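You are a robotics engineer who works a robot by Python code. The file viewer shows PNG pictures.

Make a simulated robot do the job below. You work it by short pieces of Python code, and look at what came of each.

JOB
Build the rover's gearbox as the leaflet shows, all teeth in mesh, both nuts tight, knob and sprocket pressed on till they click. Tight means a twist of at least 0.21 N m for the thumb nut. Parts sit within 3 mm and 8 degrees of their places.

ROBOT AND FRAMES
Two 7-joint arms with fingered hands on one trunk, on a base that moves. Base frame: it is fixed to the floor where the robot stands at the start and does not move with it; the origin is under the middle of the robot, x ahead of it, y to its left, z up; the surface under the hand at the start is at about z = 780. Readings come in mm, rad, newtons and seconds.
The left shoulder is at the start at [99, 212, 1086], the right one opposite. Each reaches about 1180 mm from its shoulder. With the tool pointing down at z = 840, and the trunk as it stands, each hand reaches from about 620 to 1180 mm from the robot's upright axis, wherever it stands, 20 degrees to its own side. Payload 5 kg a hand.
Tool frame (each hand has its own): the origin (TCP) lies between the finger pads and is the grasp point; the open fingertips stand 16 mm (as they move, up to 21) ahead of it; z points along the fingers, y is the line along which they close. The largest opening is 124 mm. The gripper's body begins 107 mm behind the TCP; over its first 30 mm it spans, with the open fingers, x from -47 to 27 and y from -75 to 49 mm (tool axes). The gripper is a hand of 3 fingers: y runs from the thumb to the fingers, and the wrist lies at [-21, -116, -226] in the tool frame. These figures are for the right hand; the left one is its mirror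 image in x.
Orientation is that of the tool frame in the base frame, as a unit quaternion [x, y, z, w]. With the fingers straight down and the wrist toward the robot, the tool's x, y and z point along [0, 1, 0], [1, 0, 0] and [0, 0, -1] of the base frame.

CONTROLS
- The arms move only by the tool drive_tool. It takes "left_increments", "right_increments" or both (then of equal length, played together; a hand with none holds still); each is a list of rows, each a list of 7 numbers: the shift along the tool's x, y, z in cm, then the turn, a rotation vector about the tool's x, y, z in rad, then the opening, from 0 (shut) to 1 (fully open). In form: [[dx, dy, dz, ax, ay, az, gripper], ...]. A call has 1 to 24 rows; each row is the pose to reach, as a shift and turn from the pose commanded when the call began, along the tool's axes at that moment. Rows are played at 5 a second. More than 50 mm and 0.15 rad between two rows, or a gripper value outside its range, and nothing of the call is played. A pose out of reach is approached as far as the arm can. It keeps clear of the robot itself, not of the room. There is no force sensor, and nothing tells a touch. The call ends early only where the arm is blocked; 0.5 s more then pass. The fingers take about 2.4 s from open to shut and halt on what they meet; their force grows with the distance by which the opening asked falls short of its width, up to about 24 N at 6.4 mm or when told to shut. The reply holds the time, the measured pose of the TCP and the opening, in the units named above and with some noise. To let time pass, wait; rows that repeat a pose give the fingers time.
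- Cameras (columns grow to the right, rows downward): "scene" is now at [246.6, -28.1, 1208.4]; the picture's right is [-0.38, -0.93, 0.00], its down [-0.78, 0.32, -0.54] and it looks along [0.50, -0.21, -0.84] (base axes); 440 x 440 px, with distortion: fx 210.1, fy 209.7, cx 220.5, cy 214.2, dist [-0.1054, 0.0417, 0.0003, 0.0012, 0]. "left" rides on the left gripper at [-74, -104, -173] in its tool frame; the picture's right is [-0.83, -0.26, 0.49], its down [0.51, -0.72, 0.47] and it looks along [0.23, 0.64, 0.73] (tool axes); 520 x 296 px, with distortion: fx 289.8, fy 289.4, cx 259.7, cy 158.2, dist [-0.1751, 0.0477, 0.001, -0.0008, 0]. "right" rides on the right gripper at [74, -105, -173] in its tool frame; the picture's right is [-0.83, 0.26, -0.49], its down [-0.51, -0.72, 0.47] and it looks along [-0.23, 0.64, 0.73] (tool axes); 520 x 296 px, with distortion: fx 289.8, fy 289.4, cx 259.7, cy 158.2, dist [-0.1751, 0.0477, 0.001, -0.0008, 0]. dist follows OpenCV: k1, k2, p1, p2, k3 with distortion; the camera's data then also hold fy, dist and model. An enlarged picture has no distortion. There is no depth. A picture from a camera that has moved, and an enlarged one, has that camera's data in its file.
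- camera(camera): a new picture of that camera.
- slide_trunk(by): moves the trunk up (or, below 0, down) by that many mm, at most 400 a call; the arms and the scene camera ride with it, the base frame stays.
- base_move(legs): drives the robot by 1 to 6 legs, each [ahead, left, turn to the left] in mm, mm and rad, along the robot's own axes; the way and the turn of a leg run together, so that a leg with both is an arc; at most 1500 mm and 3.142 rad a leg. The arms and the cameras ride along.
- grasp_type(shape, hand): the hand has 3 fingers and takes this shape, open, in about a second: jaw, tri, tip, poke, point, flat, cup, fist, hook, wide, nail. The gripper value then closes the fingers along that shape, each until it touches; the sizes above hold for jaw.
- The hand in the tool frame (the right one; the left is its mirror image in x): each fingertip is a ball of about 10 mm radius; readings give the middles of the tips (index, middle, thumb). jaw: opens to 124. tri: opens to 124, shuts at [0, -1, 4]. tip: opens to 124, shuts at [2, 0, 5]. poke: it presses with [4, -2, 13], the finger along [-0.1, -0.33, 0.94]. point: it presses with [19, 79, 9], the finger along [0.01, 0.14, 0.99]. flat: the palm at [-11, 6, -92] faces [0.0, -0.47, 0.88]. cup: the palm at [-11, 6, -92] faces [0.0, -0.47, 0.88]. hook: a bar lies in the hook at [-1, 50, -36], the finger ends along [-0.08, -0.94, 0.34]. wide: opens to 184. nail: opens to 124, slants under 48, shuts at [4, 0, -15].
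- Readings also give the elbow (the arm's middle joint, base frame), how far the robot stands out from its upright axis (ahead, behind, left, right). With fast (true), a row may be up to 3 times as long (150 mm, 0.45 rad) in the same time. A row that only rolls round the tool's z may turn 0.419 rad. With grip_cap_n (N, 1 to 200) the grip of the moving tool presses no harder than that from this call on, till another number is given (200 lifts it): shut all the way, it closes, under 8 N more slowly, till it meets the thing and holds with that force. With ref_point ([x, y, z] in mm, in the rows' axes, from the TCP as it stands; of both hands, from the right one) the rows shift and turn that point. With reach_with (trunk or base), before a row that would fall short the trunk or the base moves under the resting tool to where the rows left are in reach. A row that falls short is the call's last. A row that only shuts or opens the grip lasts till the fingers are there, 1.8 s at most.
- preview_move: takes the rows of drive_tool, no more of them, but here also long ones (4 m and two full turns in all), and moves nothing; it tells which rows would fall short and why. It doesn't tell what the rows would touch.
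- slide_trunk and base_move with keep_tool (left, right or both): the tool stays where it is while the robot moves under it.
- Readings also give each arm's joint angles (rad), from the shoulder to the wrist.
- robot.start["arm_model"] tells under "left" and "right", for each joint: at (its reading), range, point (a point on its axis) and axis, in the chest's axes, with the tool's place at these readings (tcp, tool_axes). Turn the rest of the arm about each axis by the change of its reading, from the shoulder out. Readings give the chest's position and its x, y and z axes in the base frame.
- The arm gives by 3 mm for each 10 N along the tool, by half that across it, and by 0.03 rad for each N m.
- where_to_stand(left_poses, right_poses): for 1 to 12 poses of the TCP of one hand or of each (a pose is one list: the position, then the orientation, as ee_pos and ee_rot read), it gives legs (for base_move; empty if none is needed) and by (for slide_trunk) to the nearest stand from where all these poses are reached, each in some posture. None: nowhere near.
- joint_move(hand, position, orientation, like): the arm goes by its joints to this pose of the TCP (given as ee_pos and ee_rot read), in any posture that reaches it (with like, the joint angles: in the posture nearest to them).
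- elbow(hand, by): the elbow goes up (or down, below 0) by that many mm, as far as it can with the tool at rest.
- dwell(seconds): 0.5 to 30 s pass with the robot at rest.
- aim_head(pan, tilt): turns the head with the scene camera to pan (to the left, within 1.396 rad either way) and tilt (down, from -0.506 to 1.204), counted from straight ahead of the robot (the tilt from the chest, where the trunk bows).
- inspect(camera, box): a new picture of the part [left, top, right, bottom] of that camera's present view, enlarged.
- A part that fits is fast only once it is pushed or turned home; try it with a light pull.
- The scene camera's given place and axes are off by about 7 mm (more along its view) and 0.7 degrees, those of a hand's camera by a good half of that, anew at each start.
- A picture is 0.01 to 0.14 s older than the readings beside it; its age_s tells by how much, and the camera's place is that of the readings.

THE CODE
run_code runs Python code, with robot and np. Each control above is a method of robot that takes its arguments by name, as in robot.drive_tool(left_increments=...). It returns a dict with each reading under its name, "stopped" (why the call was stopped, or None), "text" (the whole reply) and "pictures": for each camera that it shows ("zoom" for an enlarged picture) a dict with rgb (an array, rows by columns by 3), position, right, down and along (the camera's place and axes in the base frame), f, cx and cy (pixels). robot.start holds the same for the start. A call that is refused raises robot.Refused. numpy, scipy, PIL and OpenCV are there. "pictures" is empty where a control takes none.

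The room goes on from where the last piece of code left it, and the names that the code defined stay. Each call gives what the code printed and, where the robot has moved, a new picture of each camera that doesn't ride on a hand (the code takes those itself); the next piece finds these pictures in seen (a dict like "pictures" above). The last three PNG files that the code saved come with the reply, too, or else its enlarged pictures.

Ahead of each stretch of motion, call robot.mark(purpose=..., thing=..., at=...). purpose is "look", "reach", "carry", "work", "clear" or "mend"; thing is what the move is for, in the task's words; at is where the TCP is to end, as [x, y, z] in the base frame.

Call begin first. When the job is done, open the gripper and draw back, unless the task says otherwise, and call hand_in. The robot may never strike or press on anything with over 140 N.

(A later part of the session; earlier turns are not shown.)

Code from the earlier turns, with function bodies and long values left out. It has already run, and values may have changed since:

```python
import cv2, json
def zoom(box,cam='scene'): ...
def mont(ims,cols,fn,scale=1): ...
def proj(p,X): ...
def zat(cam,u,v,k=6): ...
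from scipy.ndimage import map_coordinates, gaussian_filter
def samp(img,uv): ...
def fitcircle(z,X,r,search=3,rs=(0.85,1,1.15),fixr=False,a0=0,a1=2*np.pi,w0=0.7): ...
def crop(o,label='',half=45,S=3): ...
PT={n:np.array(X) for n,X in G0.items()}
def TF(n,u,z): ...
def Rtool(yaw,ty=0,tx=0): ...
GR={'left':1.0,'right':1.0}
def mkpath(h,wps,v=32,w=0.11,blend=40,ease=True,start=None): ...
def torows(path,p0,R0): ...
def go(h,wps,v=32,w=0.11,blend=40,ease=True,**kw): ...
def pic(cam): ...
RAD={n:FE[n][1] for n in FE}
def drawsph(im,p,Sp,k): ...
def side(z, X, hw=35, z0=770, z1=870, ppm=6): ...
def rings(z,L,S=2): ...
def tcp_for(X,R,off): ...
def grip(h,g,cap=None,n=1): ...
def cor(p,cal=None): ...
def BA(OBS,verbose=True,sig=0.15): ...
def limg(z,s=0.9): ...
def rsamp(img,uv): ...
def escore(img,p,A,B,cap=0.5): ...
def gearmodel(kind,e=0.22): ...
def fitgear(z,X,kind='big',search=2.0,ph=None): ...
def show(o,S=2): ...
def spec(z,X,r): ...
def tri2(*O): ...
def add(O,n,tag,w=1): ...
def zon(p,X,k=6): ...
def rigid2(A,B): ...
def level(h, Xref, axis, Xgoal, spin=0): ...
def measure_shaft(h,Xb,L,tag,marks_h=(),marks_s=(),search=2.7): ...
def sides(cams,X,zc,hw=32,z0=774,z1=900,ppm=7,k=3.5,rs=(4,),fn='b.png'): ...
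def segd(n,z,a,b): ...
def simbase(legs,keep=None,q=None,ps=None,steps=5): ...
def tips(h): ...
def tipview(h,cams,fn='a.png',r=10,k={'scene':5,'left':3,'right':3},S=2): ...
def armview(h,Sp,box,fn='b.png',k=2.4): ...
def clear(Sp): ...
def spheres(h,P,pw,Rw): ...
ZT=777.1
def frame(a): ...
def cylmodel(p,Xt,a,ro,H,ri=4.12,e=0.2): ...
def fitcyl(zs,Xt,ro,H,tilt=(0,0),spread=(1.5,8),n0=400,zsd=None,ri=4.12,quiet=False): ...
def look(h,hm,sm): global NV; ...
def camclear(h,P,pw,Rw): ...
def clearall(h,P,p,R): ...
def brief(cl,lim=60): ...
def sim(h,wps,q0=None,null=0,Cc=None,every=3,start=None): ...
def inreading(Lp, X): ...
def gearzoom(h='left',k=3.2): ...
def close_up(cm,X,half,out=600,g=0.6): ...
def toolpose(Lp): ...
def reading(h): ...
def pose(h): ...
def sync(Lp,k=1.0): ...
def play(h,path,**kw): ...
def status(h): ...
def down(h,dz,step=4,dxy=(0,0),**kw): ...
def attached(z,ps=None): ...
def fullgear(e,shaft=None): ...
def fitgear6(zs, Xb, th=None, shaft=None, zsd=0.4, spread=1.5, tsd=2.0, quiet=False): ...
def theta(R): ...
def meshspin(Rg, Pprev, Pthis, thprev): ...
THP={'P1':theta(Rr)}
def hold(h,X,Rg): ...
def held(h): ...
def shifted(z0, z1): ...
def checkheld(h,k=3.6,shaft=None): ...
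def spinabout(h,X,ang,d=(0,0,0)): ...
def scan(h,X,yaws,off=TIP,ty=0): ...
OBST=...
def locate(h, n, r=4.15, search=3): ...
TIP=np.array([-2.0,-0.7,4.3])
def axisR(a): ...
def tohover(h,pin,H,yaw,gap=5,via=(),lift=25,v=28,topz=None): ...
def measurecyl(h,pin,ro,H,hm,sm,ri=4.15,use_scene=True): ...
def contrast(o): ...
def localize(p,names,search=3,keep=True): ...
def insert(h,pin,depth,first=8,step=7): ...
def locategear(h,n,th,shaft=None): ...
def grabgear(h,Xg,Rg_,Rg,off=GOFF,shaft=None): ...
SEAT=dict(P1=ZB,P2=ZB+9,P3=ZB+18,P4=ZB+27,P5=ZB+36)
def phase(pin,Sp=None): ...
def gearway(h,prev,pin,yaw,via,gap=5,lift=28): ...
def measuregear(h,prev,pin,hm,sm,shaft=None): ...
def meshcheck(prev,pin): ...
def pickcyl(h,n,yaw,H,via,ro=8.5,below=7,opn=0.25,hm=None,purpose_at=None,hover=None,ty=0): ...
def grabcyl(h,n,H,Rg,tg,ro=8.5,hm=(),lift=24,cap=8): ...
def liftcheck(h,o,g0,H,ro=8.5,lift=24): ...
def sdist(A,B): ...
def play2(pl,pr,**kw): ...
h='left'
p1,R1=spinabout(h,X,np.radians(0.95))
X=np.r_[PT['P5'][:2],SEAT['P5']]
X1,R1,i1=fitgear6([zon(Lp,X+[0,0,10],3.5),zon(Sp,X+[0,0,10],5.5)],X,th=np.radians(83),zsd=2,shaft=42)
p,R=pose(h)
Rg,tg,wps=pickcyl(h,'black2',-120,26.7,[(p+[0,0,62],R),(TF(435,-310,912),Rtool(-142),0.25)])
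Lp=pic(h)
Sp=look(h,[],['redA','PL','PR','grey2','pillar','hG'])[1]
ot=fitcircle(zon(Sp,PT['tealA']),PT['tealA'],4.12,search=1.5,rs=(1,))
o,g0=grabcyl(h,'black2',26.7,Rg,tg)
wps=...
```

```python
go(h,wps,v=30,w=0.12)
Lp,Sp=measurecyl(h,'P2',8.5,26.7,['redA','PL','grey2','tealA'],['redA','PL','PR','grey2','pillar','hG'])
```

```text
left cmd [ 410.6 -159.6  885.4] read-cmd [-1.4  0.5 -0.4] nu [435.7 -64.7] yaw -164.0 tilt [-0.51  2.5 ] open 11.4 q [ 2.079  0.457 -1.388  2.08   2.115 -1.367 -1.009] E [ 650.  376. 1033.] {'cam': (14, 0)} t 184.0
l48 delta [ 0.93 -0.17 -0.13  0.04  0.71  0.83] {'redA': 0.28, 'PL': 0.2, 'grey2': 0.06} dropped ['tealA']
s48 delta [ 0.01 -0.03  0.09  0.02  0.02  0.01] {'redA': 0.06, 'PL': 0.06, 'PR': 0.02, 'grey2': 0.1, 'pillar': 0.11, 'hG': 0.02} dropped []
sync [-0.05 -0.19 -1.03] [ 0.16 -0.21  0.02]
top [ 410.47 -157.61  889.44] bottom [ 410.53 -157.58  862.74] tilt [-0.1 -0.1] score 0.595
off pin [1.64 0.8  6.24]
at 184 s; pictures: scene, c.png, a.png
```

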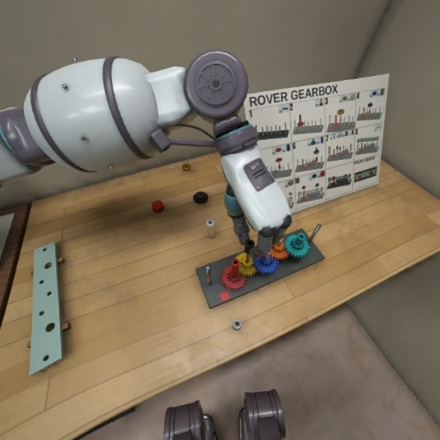

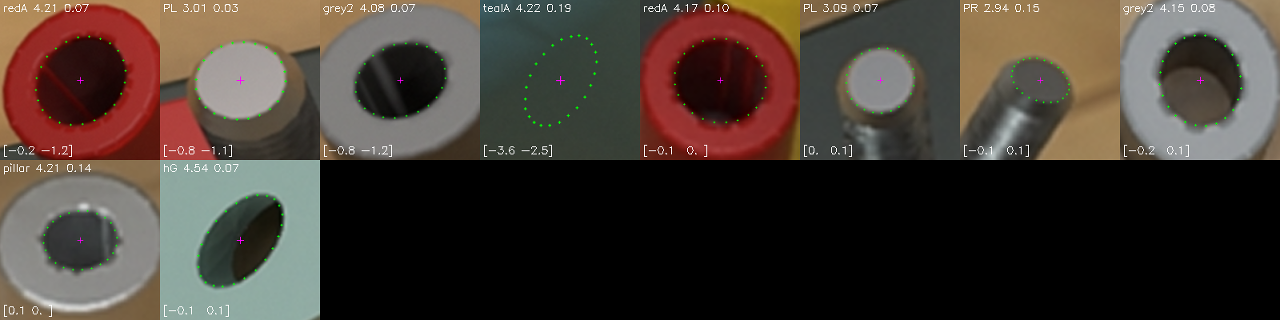

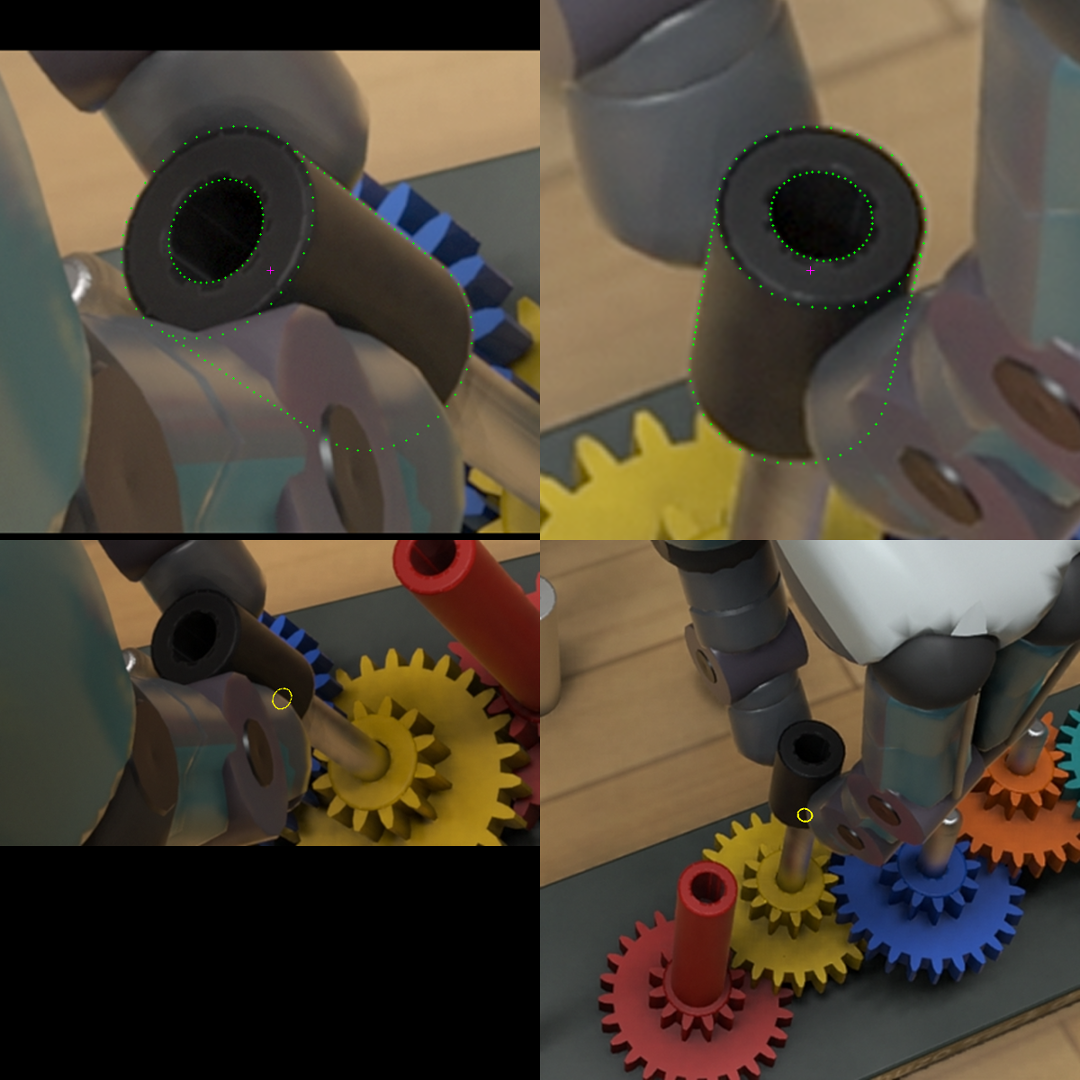

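```python
insert(h,'P2',28)
Lp,Sp=look(h,[],['redA','PL','PR','grey2','pillar','hG'])
X,Rg_=held(h);Xs,a,ims=fitcyl([attached(zon(Lp,X+[0,0,14],5.5))],X+[0,0,26.7],8.5,26.7,spread=(1,3),zsd=0.5);print('expected',X.round(1))
ok=np.linalg.norm(Xs-a*26.7-X)<2.5 and np.degrees(np.linalg.norm(a[:2]))<4
if ok:
    robot.mark(purpose='clear',thing='black spacer',at=[float(x) for x in pose(h)[0]+[0,0,50]])
    grip(h,0.22,cap=200)
Lp,Sp=look(h,['redA','PL','grey2'],['redA','PL','PR','grey2','pillar','hG']);sync(Lp)
sides([Sp,Lp],PT['P2'],835,z0=790,z1=880,k=3.5,fn='b.png')
scan(h,np.r_[PT['pillar'][:2],826],range(-100,-200,-15));scan(h,np.r_[PT['PL'][:2],880],range(-120,-210,-15));scan(h,np.r_[PT['grey2'][:2],791],range(-130,-230,-15))
```

```text
read-cmd [ 0.1  1.1 -0.9] open 11.4
s49 delta [-0.01 -0.02  0.06  0.02  0.02 -0.  ] {'redA': 0.05, 'PL': 0.05, 'PR': 0.03, 'grey2': 0.09, 'pillar': 0.1, 'hG': 0.02} dropped []
top [ 408.63 -158.49  855.2 ] bottom [ 408.97 -157.93  828.5 ] tilt [-0.7 -1.2] score 0.622
expected [ 408.9 -158.4  828.5]
left open 26.6 [[-1.6, 23.6, 6.2], [11.4, -4.9, -58.7], [0.6, -24.8, 2.6]] [409.0, -159.6, 849.4] t 187.8
l50 delta [-1.19  0.32 -0.04  0.05 -0.32  1.34] {'redA': 0.27, 'PL': 0.21, 'grey2': 0.05} dropped []
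s50 delta [-0.03 -0.04  0.07  0.03  0.02  0.04] {'redA': 0.13, 'PL': 0.05, 'PR': 0.07, 'grey2': 0.11, 'pillar': 0.11, 'hG': 0.01} dropped []
sync [ 0.58 -0.17 -0.05] [-0.38  0.17  0.03]
-100 err 0 marg 0.28 {} {}
-115 err 0 marg 0.36 {} {}
-130 err 0 marg 0.44 {} {}
-145 err 0 marg 0.51 {'cam': (26, 0)} {}
-160 err 0 marg 0.57 {'cam': (4, 0)} {}
-175 err 0 marg 0.43 {'cam': (-9, 0)} {}
-190 err 0 marg 0.29 {'leaf': (34, 9), 'cam': (-11, 0)} {}
-120 err 0 marg 0.07 {} {}
-135 err 0 marg 0.14 {} {}
-150 err 0 marg 0.21 {'cam': (37, 0)} {}
-165 err 0 marg 0.26 {'cam': (13, 0)} {}
-180 err 0 marg 0.31 {'cam': (-6, 0)} {}
-195 err 0 marg 0.34 {'cam': (-17, 0)} {}
-130 err 11 marg 0.00 {} {}
-145 err 0 marg 0.05 {} {}
-160 err 0 marg 0.12 {} {'PL': 19}
-175 err 0 marg 0.17 {'cam': (24, 0)} {'PL': 17, 'P1': 22}
-190 err 0 marg 0.22 {'cam': (5, 0)} {'PL': 22, 'P1': 13}
-205 err 0 marg 0.25 {'cam': (-7, 0)} {'P1': 10}
-220 err 0 marg 0.27 {'cam': (-11, 0)} {'P1': 15}
at 188 s; pictures: scene, c.png, b.png
```

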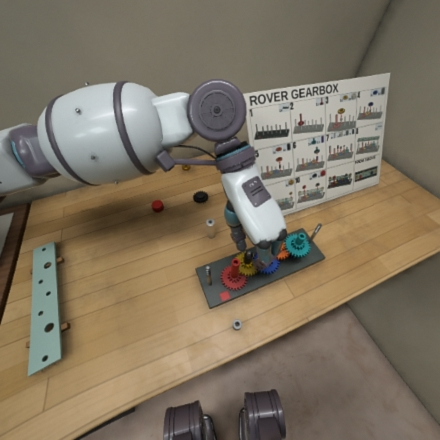

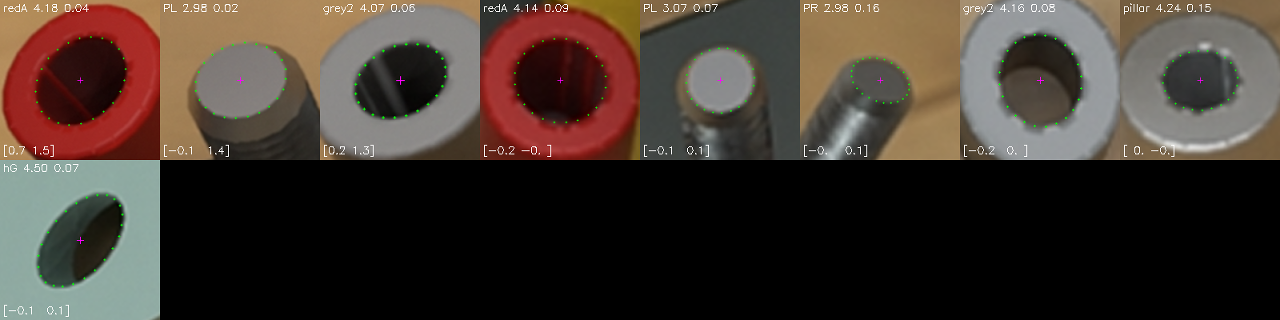

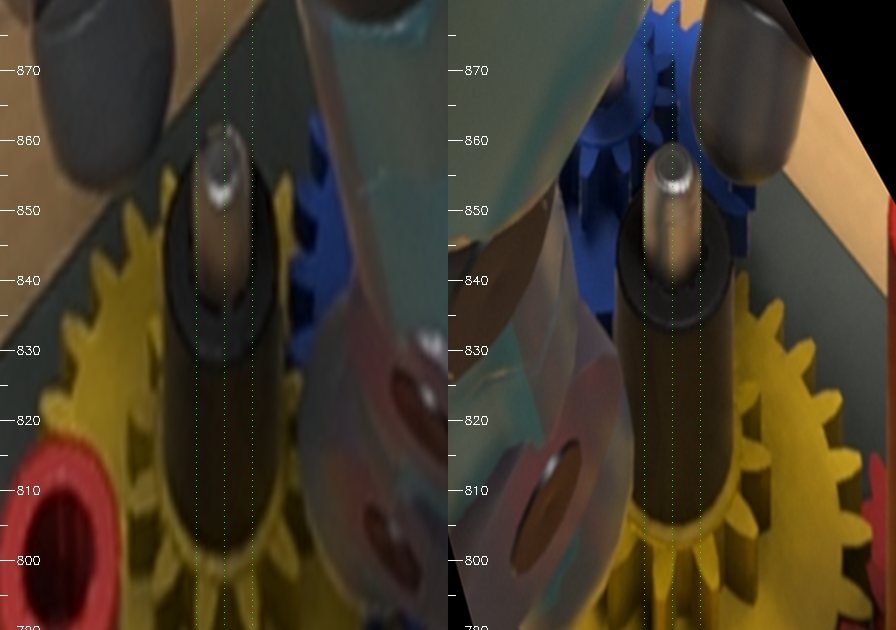

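```python
p,R=pose(h)
Rg,tg,wps=pickcyl(h,'grey2',-152,17.9,[(p+[0,0,62],R),(TF(345,0,905),Rtool(-153),0.25)])
q=sim(h,wps+[(tg,)]);scan(h,np.r_[PT['grey2'][:2],791.6],[-152])
print(robot.preview_move(left_increments=torows(mkpath(h,wps+[(tg,)],v=45,w=0.14),*pose(h)))['text'][:300])
robot.mark(purpose='reach',thing='grey spacer',at=[float(x) for x in tg])
go(h,wps,v=28,w=0.12)
o=locate(h,'grey2');Lp=pic(h);Sp=pic('scene')
mont([Lp['rgb'],cv2.resize(crop(o),(296,296))],2,'a.png',1.5)
```

```text
0 [435. -66. 863.] err 0 marg 0.43 [ 2.06  0.46 -1.41  2.08  2.09 -1.34 -1.03] E [ 650.  377. 1022.] {'cam': (17, 0)}
3 [401. -41. 909.] err 0 marg 0.31 [ 2.13  0.5  -1.37  2.21  2.12 -1.29 -0.87] E [ 650.  398. 1054.] {'cam': (29, 0)}
6 [342.   0. 885.] err 0 marg 0.09 [ 2.13  0.58 -1.42  2.43  1.98 -1.15 -0.63] E [ 642.  432. 1056.] {'cam': (50, 0)}
9 [335.   1. 806.] err 0 marg 0.08 [ 2.03  0.59 -1.55  2.44  1.79 -1.09 -0.64] E [ 636.  437. 1010.] {'cam': (53, 0)}
10 [335.   1. 796.] err 0 marg 0.08 [ 2.02  0.59 -1.56  2.43  1.77 -1.09 -0.65] E [ 635.  438. 1003.] {'leaf2': (58, 3), 'cam': (53, 0)}
min {'leaf': 104, 'leaf2': 58, 'wall': 146, 'side': 587, 'low': 120, 'cam': 16} margin 0.07 err 0.0
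-152 err 0 marg 0.08 {} {'PL': 23}
every row is in reach
left fingertips at the last pose, as now bent (base frame): [[302.0, -77.0, 791.0], [334.0, -83.0, 856.0], [349.0, -67.0, 794.0]]
left cmd [327.2 -73.2 817.3] read-cmd [-1.7  0.8 -0.1] nu [335.3   1.1] yaw -152.0 tilt [0. 0.] open 30.5 q [ 2.03   0.579 -1.531  2.435  1.805 -1.108 -0.628] E [ 635.  433. 1014.] {'cam': (51, 0)} t 190.4
grey2 seen [328.26 -71.27 794.96] d [ 0.9  -0.22] r 4.20 rms 0.06
at 190 s; pictures: scene, a.png
```

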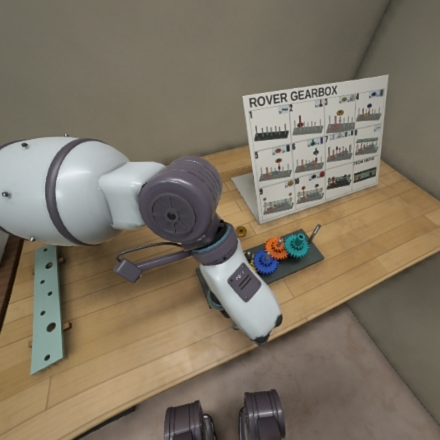

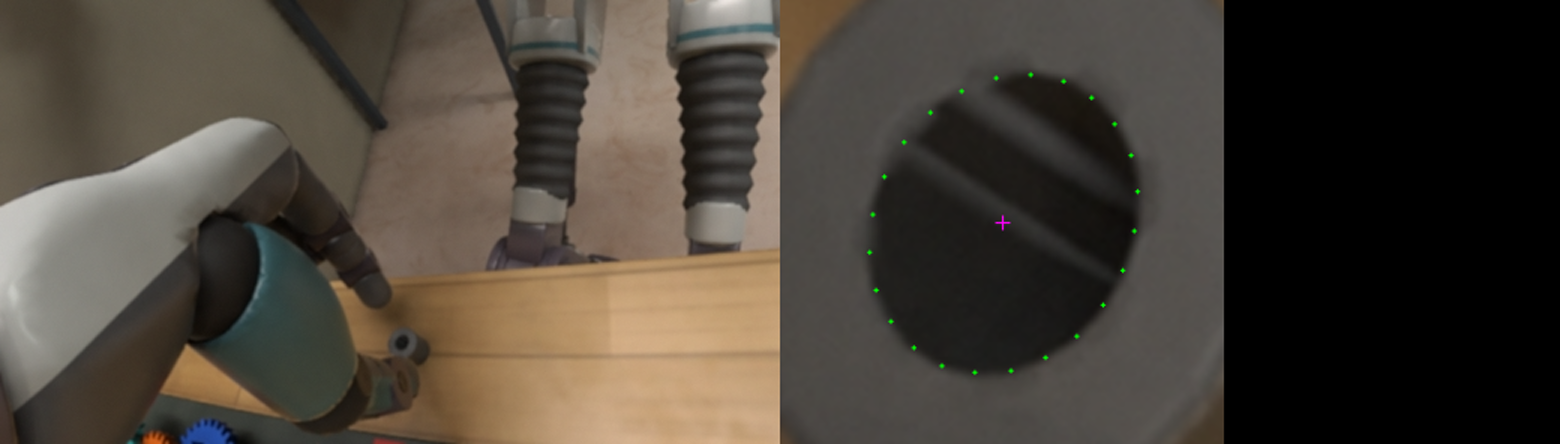

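```python
o,g0=grabcyl(h,'grey2',17.9,Rg,tg,hm=['grey2'])
robot.mark(purpose='carry',thing='grey spacer',at=[float(x) for x in np.r_[PT['P3'][:2],858]])
liftcheck(h,o,g0,17.9);OBST.pop('grey2',None)
p,R=pose(h)
wps=tohover(h,'P3',17.9,-162,via=[(p+[0,0,75],R),(TF(375,-50,912),Rtool(-157))],lift=26)
sim(h,wps);scan(h,np.r_[PT['P3'][:2],853],[-150,-162,-175])
```

```text
l51 delta [-0.33  0.57 -0.11 -0.72 -0.4   0.12] {'grey2': 0.04} dropped []
sync [-0.79  0.24  0.32] [ 0.43 -0.08  0.17]
grey2 seen [327.31 -71.02 794.96] d [-0.04  0.02] r 4.19 rms 0.06
left cmd [327.2 -73.1 795.9] read-cmd [-0.1 -0.7  1.3] nu [335.2   1.2] yaw -152.0 tilt [0. 0.] open 30.5 q [ 1.995  0.59  -1.555  2.428  1.761 -1.098 -0.653] E [ 631.  439. 1000.] {'leaf2': (59, 3), 'cam': (53, 0)} t 191.7
left open 11.5 [[-2.7, 12.5, 4.8], [11.4, -3.9, -67.2], [0.0, -17.3, 3.4]] [327.0, -73.7, 797.2] t 193.6
cmd [327.2 -73.1 819.9] read-cmd [-0.5 -0.3  1.4] open 11.5
top [328.37 -70.08 818.89] bottom [328.43 -70.53 801.  ] tilt [-0.2  1.4] score 0.565
0 [335.   1. 833.] err 0 marg 0.07 [ 2.06  0.58 -1.5   2.44  1.84 -1.11 -0.63] E [ 638.  435. 1024.] {'cam': (52, 0)}
3 [354. -23. 903.] err 0 marg 0.16 [ 2.15  0.53 -1.39  2.35  2.03 -1.19 -0.67] E [ 648.  407. 1064.] {'cam': (47, 0)}
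6 [409. -91. 907.] err 0 marg 0.42 [ 2.14  0.38 -1.4   2.09  2.09 -1.32 -0.87] E [ 657.  340. 1061.] {'cam': (27, 0)}
8 [ 418. -103.  880.] err 0 marg 0.46 [ 2.11  0.36 -1.43  2.05  2.06 -1.32 -0.92] E [ 656.  329. 1046.] {'cam': (24, 0)}
min {'leaf': 114, 'leaf2': 66, 'wall': 141, 'side': 546, 'low': 141, 'cam': 24} margin 0.07 err 0.0
-150 err 0 marg 0.39 {} {'P2': 19}
-162 err 0 marg 0.45 {'cam': (27, 0)} {'P2': 24}
-175 err 0 marg 0.50 {'cam': (8, 0)} {}
at 195 s; pictures: scene, c.png, a.png
```

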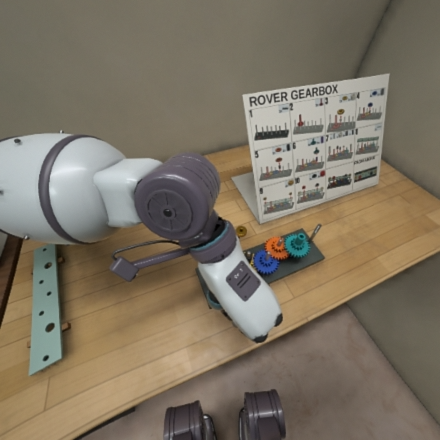

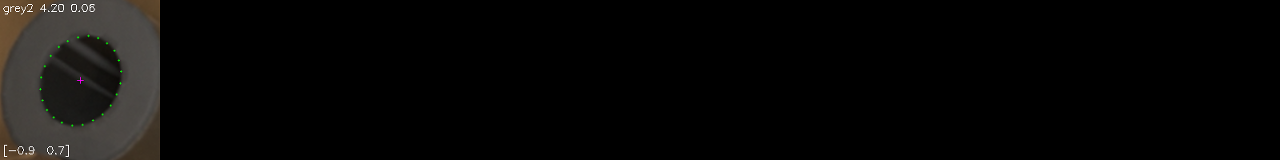

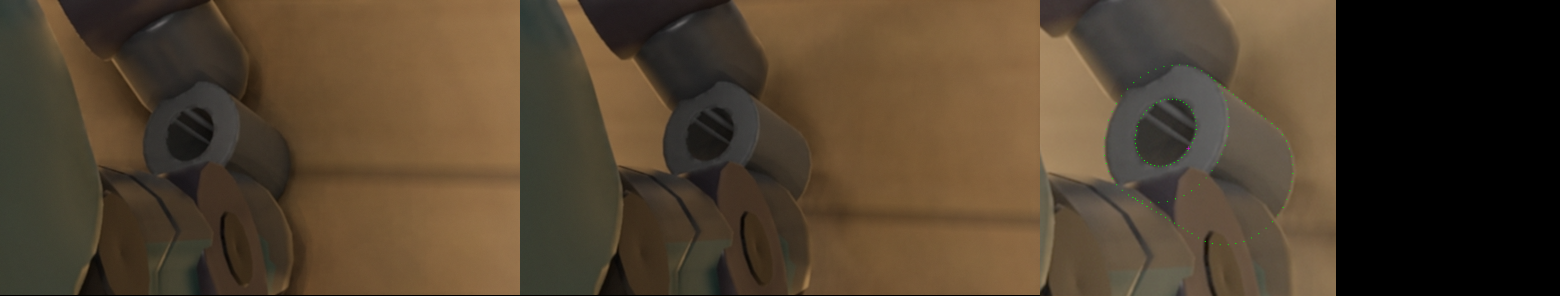

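```python
go(h,wps,v=28,w=0.12)
Lp,Sp=measurecyl(h,'P3',8.5,17.9,['redA','PL'],['redA','PL','PR','tealA','pillar','hG'])
```

```text
left cmd [ 385.1 -193.   880.3] read-cmd [0.1 0.5 1.6] nu [ 418.3 -102.9] yaw -162.0 tilt [-1.45 -0.21] open 10.9 q [ 2.108  0.363 -1.421  2.053  2.061 -1.325 -0.918] E [ 656.  330. 1044.] {'cam': (25, 0)} t 197.1
l52 delta [-0.53  0.2  -0.1   0.16 -0.36  0.87] {'redA': 0.21, 'PL': 0.22} dropped []
s52 delta [-0.04 -0.05  0.05  0.02 -0.01  0.03] {'redA': 0.09, 'PL': 0.03, 'pillar': 0.08, 'hG': 0.03} dropped ['PR', 'tealA']
sync [ 0.38 -0.24  0.58] [-0.35  0.06 -0.11]
top [ 387.58 -190.04  880.54] bottom [ 387.8  -189.91  862.64] tilt [-0.7 -0.4] score 0.541
off pin [1.   0.27 6.14]
at 197 s; pictures: scene, c.png, a.png
```

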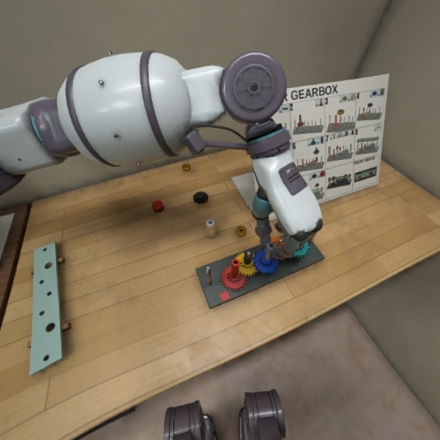

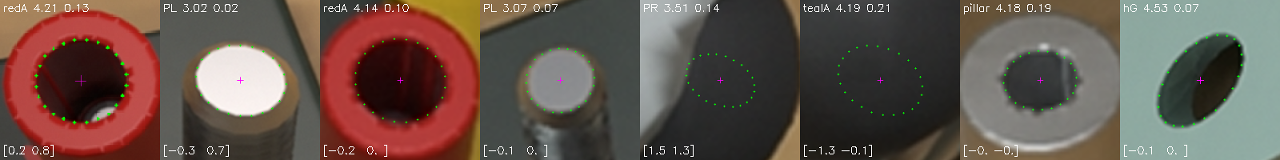

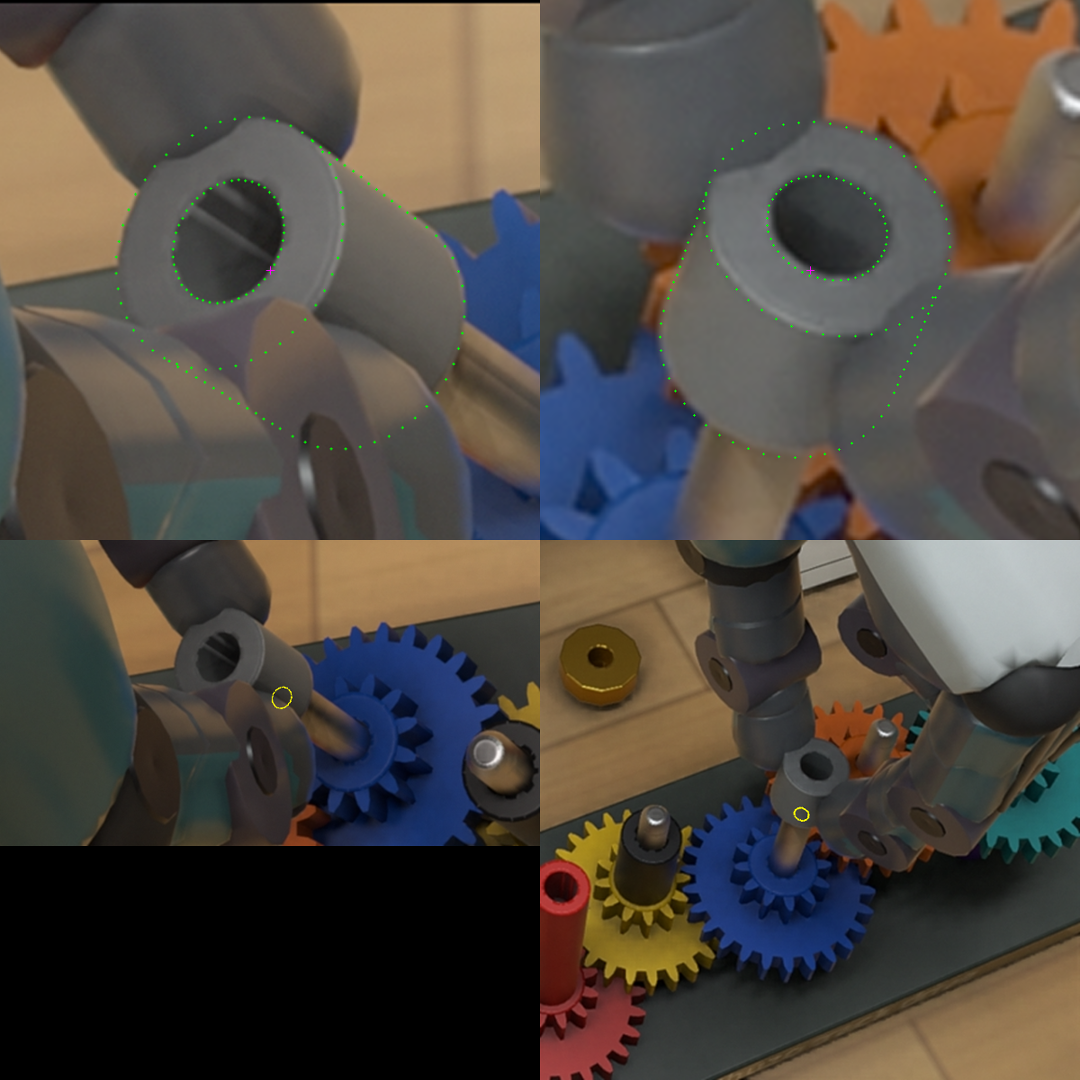

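```python
insert(h,'P3',22)
Lp=pic(h)
X,Rg_=held(h);Xs,a,ims=fitcyl([attached(zon(Lp,X+[0,0,9],5.5))],X+[0,0,17.9],8.5,17.9,spread=(1,3),zsd=0.5);print('expected',X.round(1))
ok=np.linalg.norm(Xs-a*17.9-X)<2.5 and np.degrees(np.linalg.norm(a[:2]))<5
if ok:
    robot.mark(purpose='clear',thing='grey spacer',at=[float(x) for x in pose(h)[0]+[0,0,50]])
    grip(h,0.22,cap=200)
Lp,Sp=look(h,['redA','PL'],['redA','PL','pillar','hG']);sync(Lp)
sides([Sp,Lp],PT['P3'],835,z0=800,z1=880,k=3.5,fn='b.png')
Xs,a,im=fitcyl([zon(Sp,np.r_[PT['pillar'][:2],ZT+28],5)],np.r_[PT['pillar'][:2],ZT+56],9.5,56,spread=(1.5,0.3),zsd=0.15,n0=600,ri=4.2);mont(im,1,'a.png')
```

```text
read-cmd [-0.7  0.6  0.7] open 8.3
top [ 386.99 -189.6   852.39] bottom [ 386.73 -189.58  834.49] tilt [ 0.8 -0.1] score 0.501
expected [ 386.8 -190.2  834.5]
left open 24.9 [[-2.7, 22.2, 5.8], [13.1, -3.3, -59.2], [0.3, -25.0, 3.5]] [383.7, -192.7, 853.4] t 200.8
l53 delta [0.   0.32 0.15 0.22 0.01 1.04] {'redA': 0.22, 'PL': 0.26} dropped []
s53 delta [-0.04 -0.05  0.04  0.04 -0.03  0.05] {'redA': 0.03, 'PL': 0.09, 'pillar': 0.07, 'hG': 0.05} dropped []
sync [ 0.11  0.06 -0.03] [0.13 0.06 0.05]
top [ 526.87 -144.68  833.11] bottom [ 526.91 -144.47  777.11] tilt [-0.  -0.2] score 0.368
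at 201 s; pictures: scene, c.png, b.png, a.png
```

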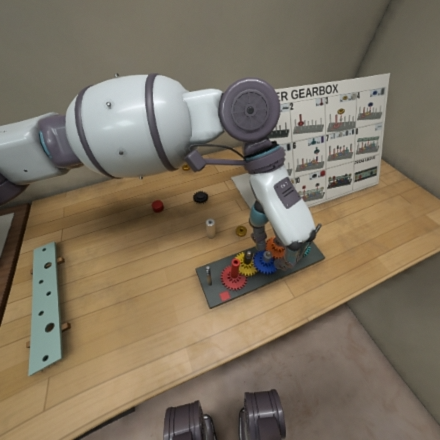

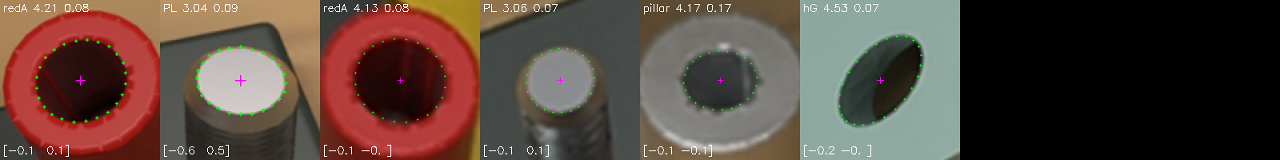

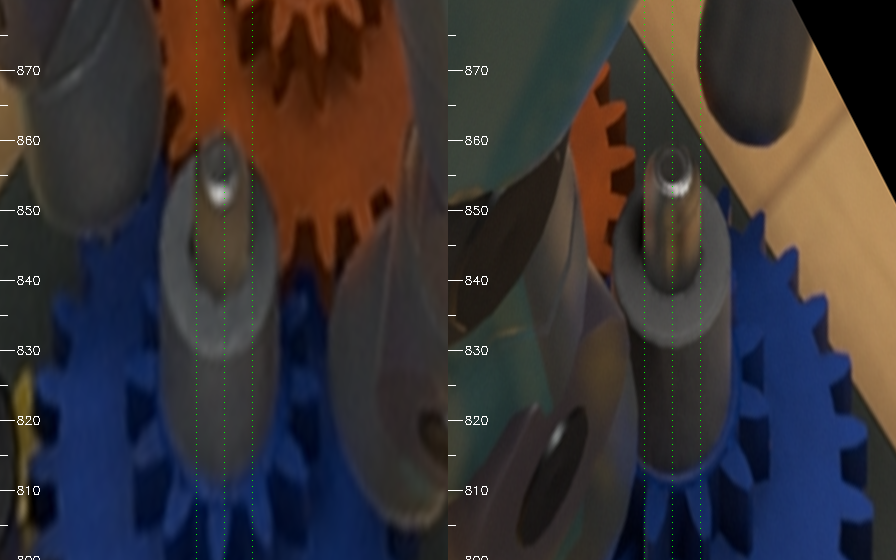

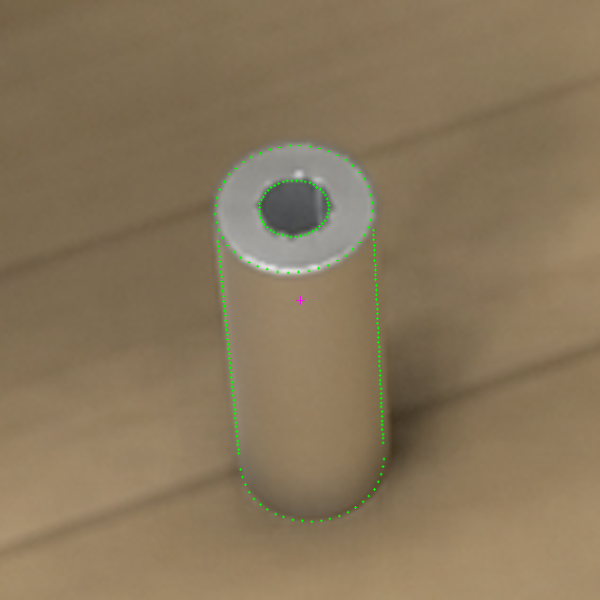

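```python
p,R=pose(h)
Rg,tg,wps=pickcyl(h,'pillar',-138,56,[(p+[0,0,55],R)],below=10,opn=0.26)
q=sim(h,wps+[(tg,)])
robot.mark(purpose='reach',thing='pillar',at=[float(x) for x in tg])
go(h,wps,v=28,w=0.12)
Lp,Sp=look(h,['redA','PL','pillar'],[]);sync(Lp)
o=locate(h,'pillar',r=4.2)
mont([Lp['rgb'],cv2.resize(crop(o),(296,296))],2,'a.png',1.5)
```

```text
0 [ 418. -103.  866.] err 0 marg 0.46 [ 2.09  0.37 -1.44  2.05  2.05 -1.31 -0.94] E [ 656.  333. 1034.] {'cam': (25, 0)}
3 [463. -77. 899.] err 0 marg 0.46 [ 2.13  0.48 -1.39  2.06  2.08 -1.31 -0.88] E [ 652.  385. 1054.] {'cam': (27, 0)}
6 [536. -33. 885.] err 0 marg 0.47 [ 2.11  0.65 -1.39  2.04  2.03 -1.26 -0.85] E [ 633.  463. 1049.] {'cam': (34, 0)}
9 [547. -27. 827.] err 0 marg 0.47 [ 2.04  0.67 -1.44  2.04  1.95 -1.21 -0.88] E [ 626.  476. 1021.] {'cam': (38, 0)}
min {'leaf': 76, 'leaf2': 68, 'wall': 140, 'side': 547, 'low': 118, 'cam': 24} margin 0.46 err 0.0
left cmd [ 527.3 -147.   855.4] read-cmd [0.5 0.6 0.3] nu [546.8 -26.5] yaw -138.0 tilt [0. 0.] open 28.5 q [ 2.066  0.672 -1.408  2.04   1.988 -1.244 -0.86 ] E [ 626.  476. 1032.] {'cam': (36, 0)} t 203.4
l54 delta [ 0.08  0.98  0.14 -0.22 -0.17  1.04] {'redA': 0.23, 'PL': 0.33} dropped ['pillar']
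sync [ 0.2  -0.09  0.3 ] [-0.04  0.12 -0.31]
pillar seen [ 526.04 -145.04  833.05] d [-0.94 -0.1 ] r 4.23 rms 0.25
at 203 s; pictures: scene, c.png, a.png
```

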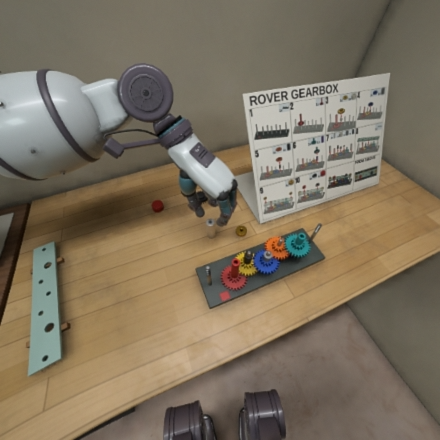

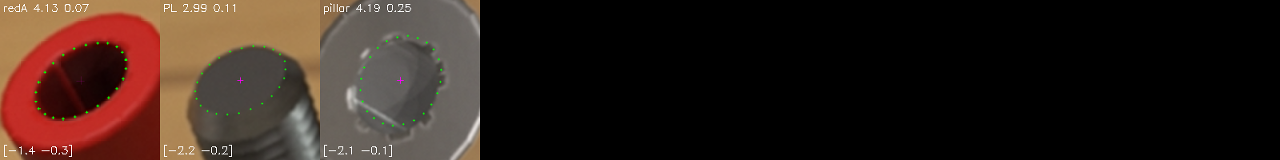

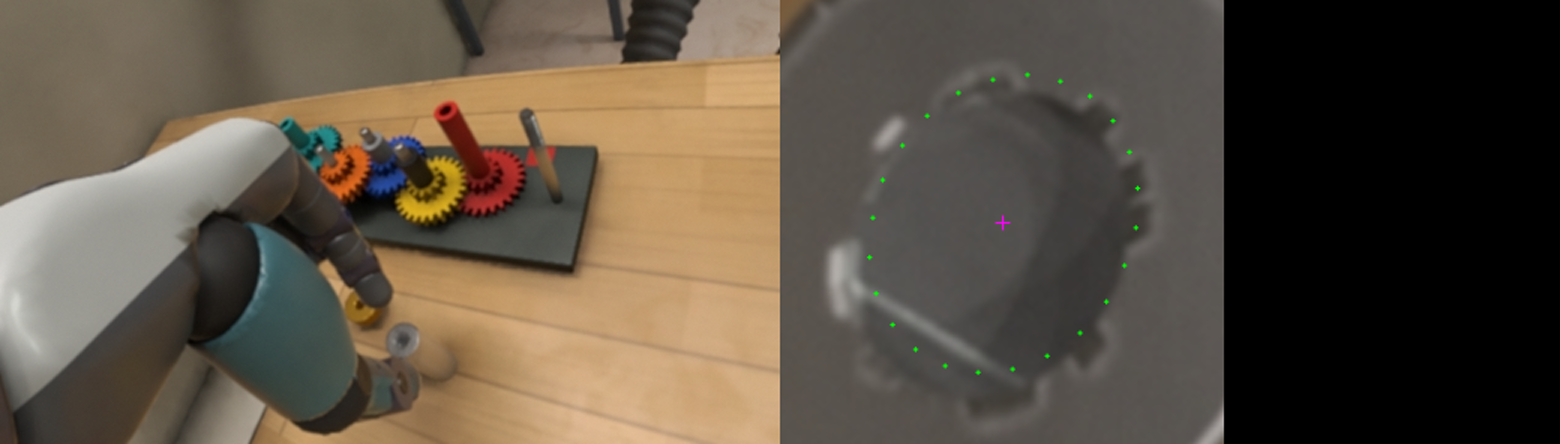

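```python
o=locate(h,'pillar',r=9.7,search=2);im0=crop(o,half=110,S=2)
t2=tcp_for(np.r_[o['X'][:2],tg[2]+(Rg@TIP)[2]],Rg,TIP)
assert np.linalg.norm(o['X'][:2]-PT['pillar'][:2])<1.5
go(h,[(t2+[0,0,(pose(h)[0][2]-t2[2])*0.6],Rg),(t2,)],v=9,blend=8)
grip(h,0,cap=10,n=2);g0=zat(h,275,226,3.5)
robot.mark(purpose='carry',thing='pillar',at=[float(x) for x in np.r_[PT['PL'][:2],880]])
down(h,-24,8);g1=zat(h,275,226,3.5)
Xs,a,ims=fitcyl([attached(g1)],o['X']+[0,0,24],9.7,56,ri=4.25,spread=(1.5,3),zsd=0.3,n0=700);hold(h,Xs-a*56,axisR(a));OBST.pop('pillar',None)
mont([g0['rgb'],g1['rgb']],2,'a.png',1.5);mont([ims[0],im0],2,'b.png')
```

```text
pillar seen [ 526.41 -145.71  833.05] d [-0.57 -0.77] r 9.58 rms 0.16
left cmd [ 526.8 -147.8  827.4] read-cmd [-0.2  0.9  0.9] nu [546.4 -27.4] yaw -138.0 tilt [0. 0.] open 28.5 q [ 2.032  0.674 -1.438  2.039  1.944 -1.211 -0.873] E [ 624.  477. 1019.] {'cam': (38, 0)} t 204.7
left open 13.5 [[-2.5, 13.6, 5.0], [12.5, -3.6, -66.1], [-0.4, -20.0, 3.1]] [526.6, -146.8, 828.2] t 206.2
cmd [ 526.8 -147.8  851.4] read-cmd [-1.5 -0.6 -0.4] open 13.5
top [ 526.94 -145.23  857.1 ] bottom [ 526.8  -145.26  801.1 ] tilt [0.1 0. ] score 0.384
at 207 s; pictures: scene, a.png, b.png
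```

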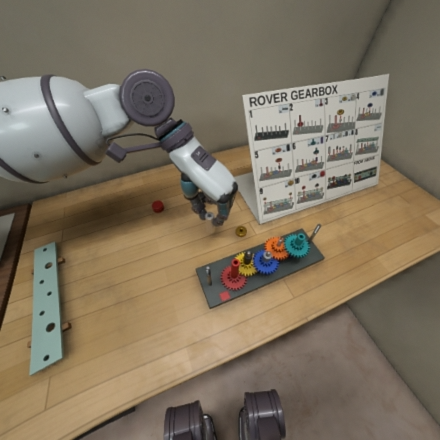

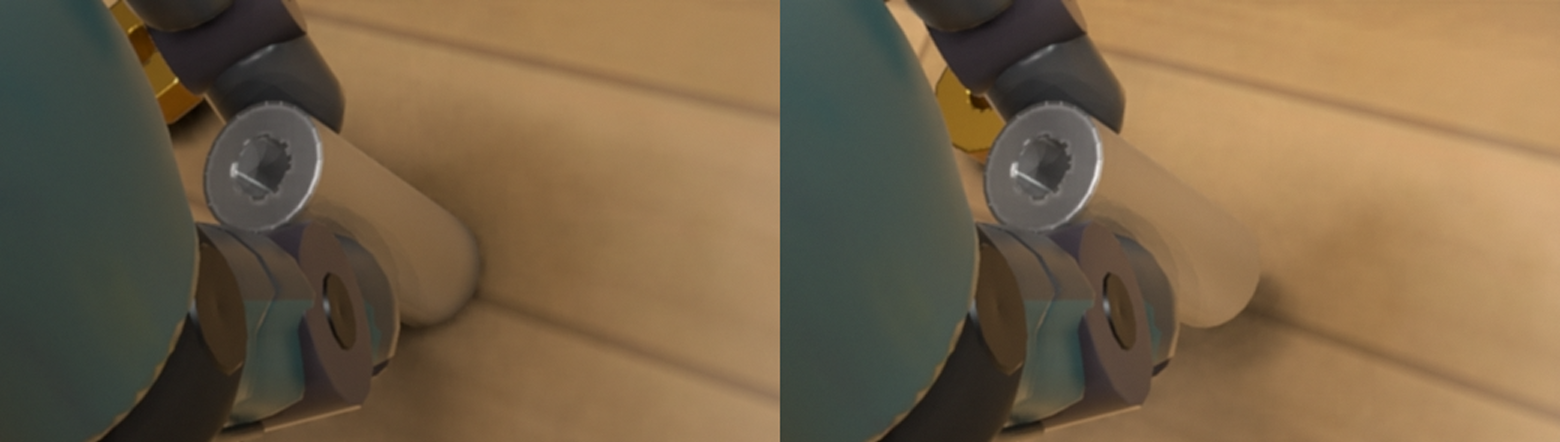

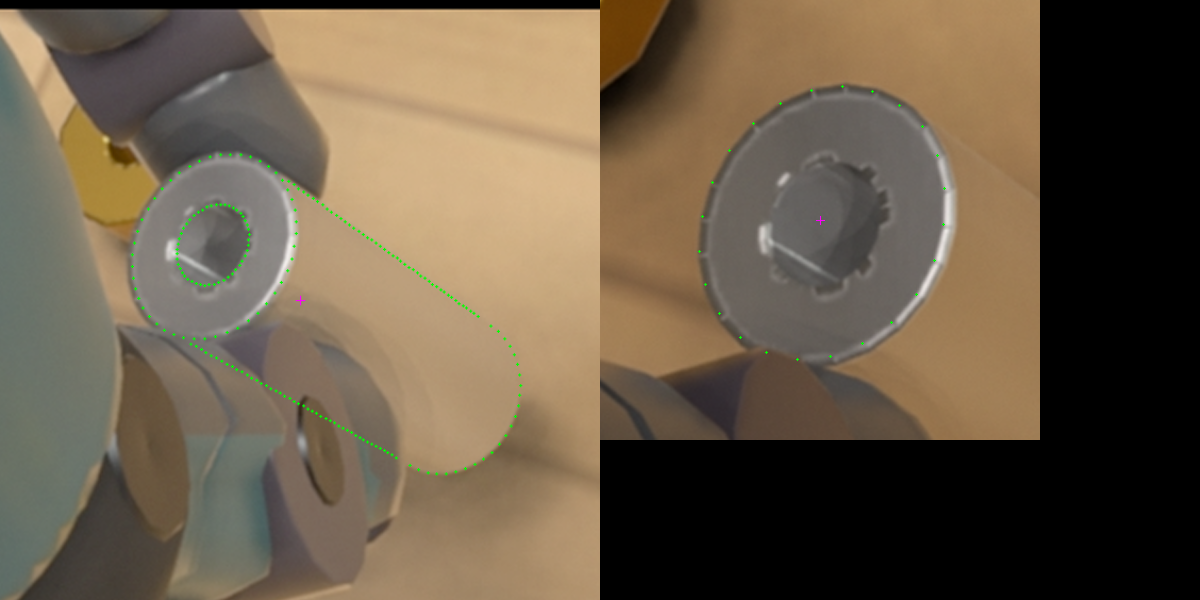

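```python
p,R=pose(h)
wps=tohover(h,'PL',56,-150,via=[(p+np.r_[0.25*(PT['PL'][:2]-p[:2]),80],Rtool(-141))],lift=20,gap=4)
sim(h,wps)
go(h,wps,v=26,w=0.1)
Lp,Sp=measurecyl(h,'PL',9.9,56,['redA','tealA','PR'],['redA','PR','tealA','hG'],ri=4.25)
```

```text
0 [542. -26. 863.] err 0 marg 0.46 [ 2.07  0.67 -1.4   2.05  1.99 -1.25 -0.85] E [ 627.  475. 1035.] {'cam': (35, 0)}
3 [500.  -9. 934.] err 0 marg 0.38 [ 2.15  0.68 -1.33  2.13  2.1  -1.31 -0.8 ] E [ 628.  478. 1070.] {'cam': (32, 0)}
6 [427.  20. 937.] err 0 marg 0.22 [ 2.15  0.69 -1.31  2.29  2.14 -1.3  -0.78] E [ 626.  484. 1072.] {'cam': (34, 0)}
7 [427.  20. 926.] err 0 marg 0.21 [ 2.14  0.69 -1.32  2.3   2.12 -1.29 -0.78] E [ 625.  485. 1066.] {'cam': (34, 0)}
min {'leaf': 89, 'leaf2': 74, 'wall': 153, 'side': 610, 'low': 132, 'cam': 32} margin 0.21 err 0.0
left cmd [420.5 -75.2 926.4] read-cmd [-1.2  0.   0.1] nu [426.7  19.8] yaw -150.0 tilt [ 0.04 -0.14] open 13.5 q [ 2.15   0.693 -1.339  2.3    2.117 -1.278 -0.78 ] E [ 625.  485. 1070.] {'cam': (34, 0)} t 209.7
l55 no landmark ['redA', 'tealA', 'PR']
s55 delta [-0.05  0.    0.2   0.06  0.   -0.02] {'redA': 0.06, 'PR': 0.08, 'tealA': 0.07, 'hG': 0.1} dropped []
sync [-1.06 -0.54 -0.77] [0.32 0.05 0.19]
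top [420.92 -72.5  932.79] bottom [420.42 -72.15 876.79] tilt [ 0.5 -0.4] score 0.573
off pin [-0.79  0.59  4.71]
at 210 s; pictures: scene, c.png, a.png
```

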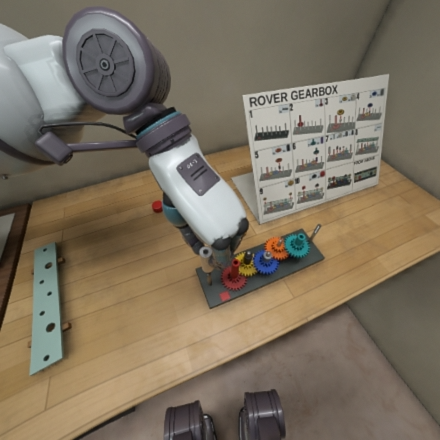

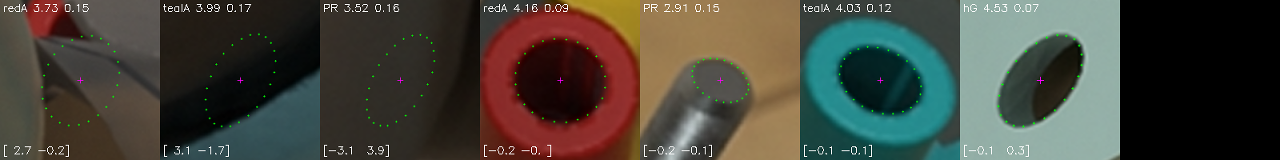

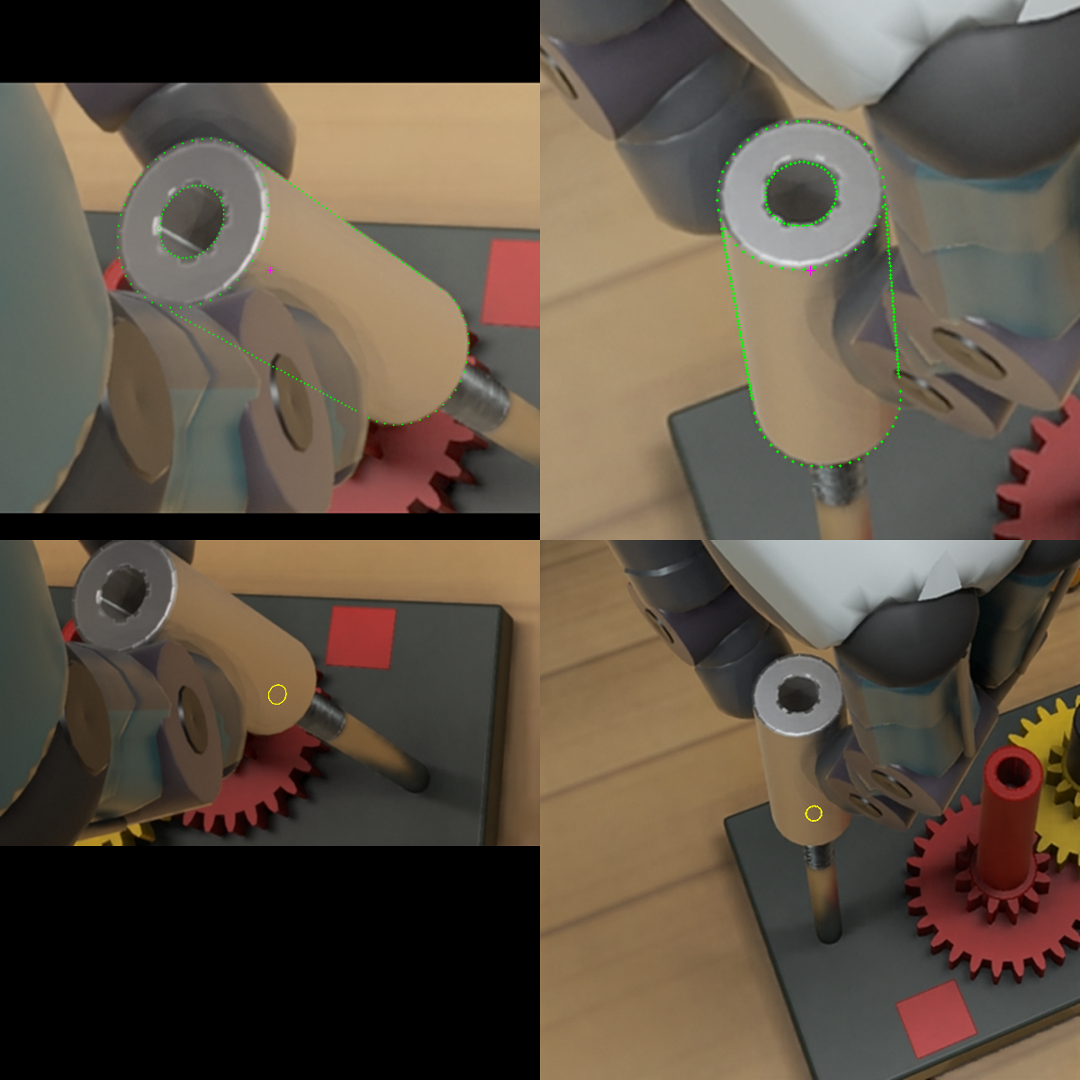

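```python
def lateral(z,X,zr,r,hw=16,ppm=10,search=2.5):
    # lateral offset of a vertical cylinder (radius r) in the plane through X facing the camera
    p=cor(z);d=np.array(X)-p['position'];d[2]=0;D=np.linalg.norm(d);d/=D;rt=np.array([d[1],-d[0],0])
    gx=np.arange(-hw*ppm,hw*ppm+1)/ppm;gz=np.arange(zr[0],zr[1],0.25);a,b=np.meshgrid(gx,gz)
    P=np.r_[X[:2],0]+a[...,None]*rt+b[...,None]*[0,0,1]
    I=samp(np.log(gaussian_filter(z['rgb'].astype(float),(0.7,0.7,0))+20),proj(p,P.reshape(-1,3))).reshape(*a.shape,3)
    G=np.sqrt(np.linalg.norm(I[:,4:]-I[:,:-4],axis=2)).mean(0);x=gx[2:-2]
    c=np.arange(-search,search,0.05);best_=(-1,0,r)
    for rr in np.arange(r-0.3,r+0.31,0.05):
        s=np.interp(c-rr,x,G)+np.interp(c+rr,x,G)
        if s.max()>best_[0]: best_=(s.max(),c[s.argmax()],rr)
    return best_[1],rt,best_[2]
zl=zon(Lp,np.r_[PT['PL'][:2],860],4);zs_=zon(Sp,np.r_[PT['PL'][:2],865],4.5)
for z in(zl,zs_):
    print('post',lateral(z,PT['PL'],(800,835),4)[::2],lateral(z,PT['PL'],(838,852),4)[::2],'pillar',lateral(z,PT['PL'],(878,890),9.95))
sides([Sp,Lp],PT['PL'],860,z0=790,z1=920,k=3.5,rs=(4,10),fn='b.png')
```

```text
post (np.float64(0.9499999999999877), np.float64(3.75)) (np.float64(0.49999999999998934), np.float64(3.7)) pillar (np.float64(1.1999999999999869), array([-0.79794438,  0.60273108,  0.        ]), np.float64(9.8))
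post (np.float64(-0.050000000000008704), np.float64(3.75)) (np.float64(-1.0000000000000053), np.float64(3.7)) pillar (np.float64(-0.4500000000000073), array([-0.43387298, -0.90097405,  0.        ]), np.float64(9.75))
at 210 s; pictures: b.png
```

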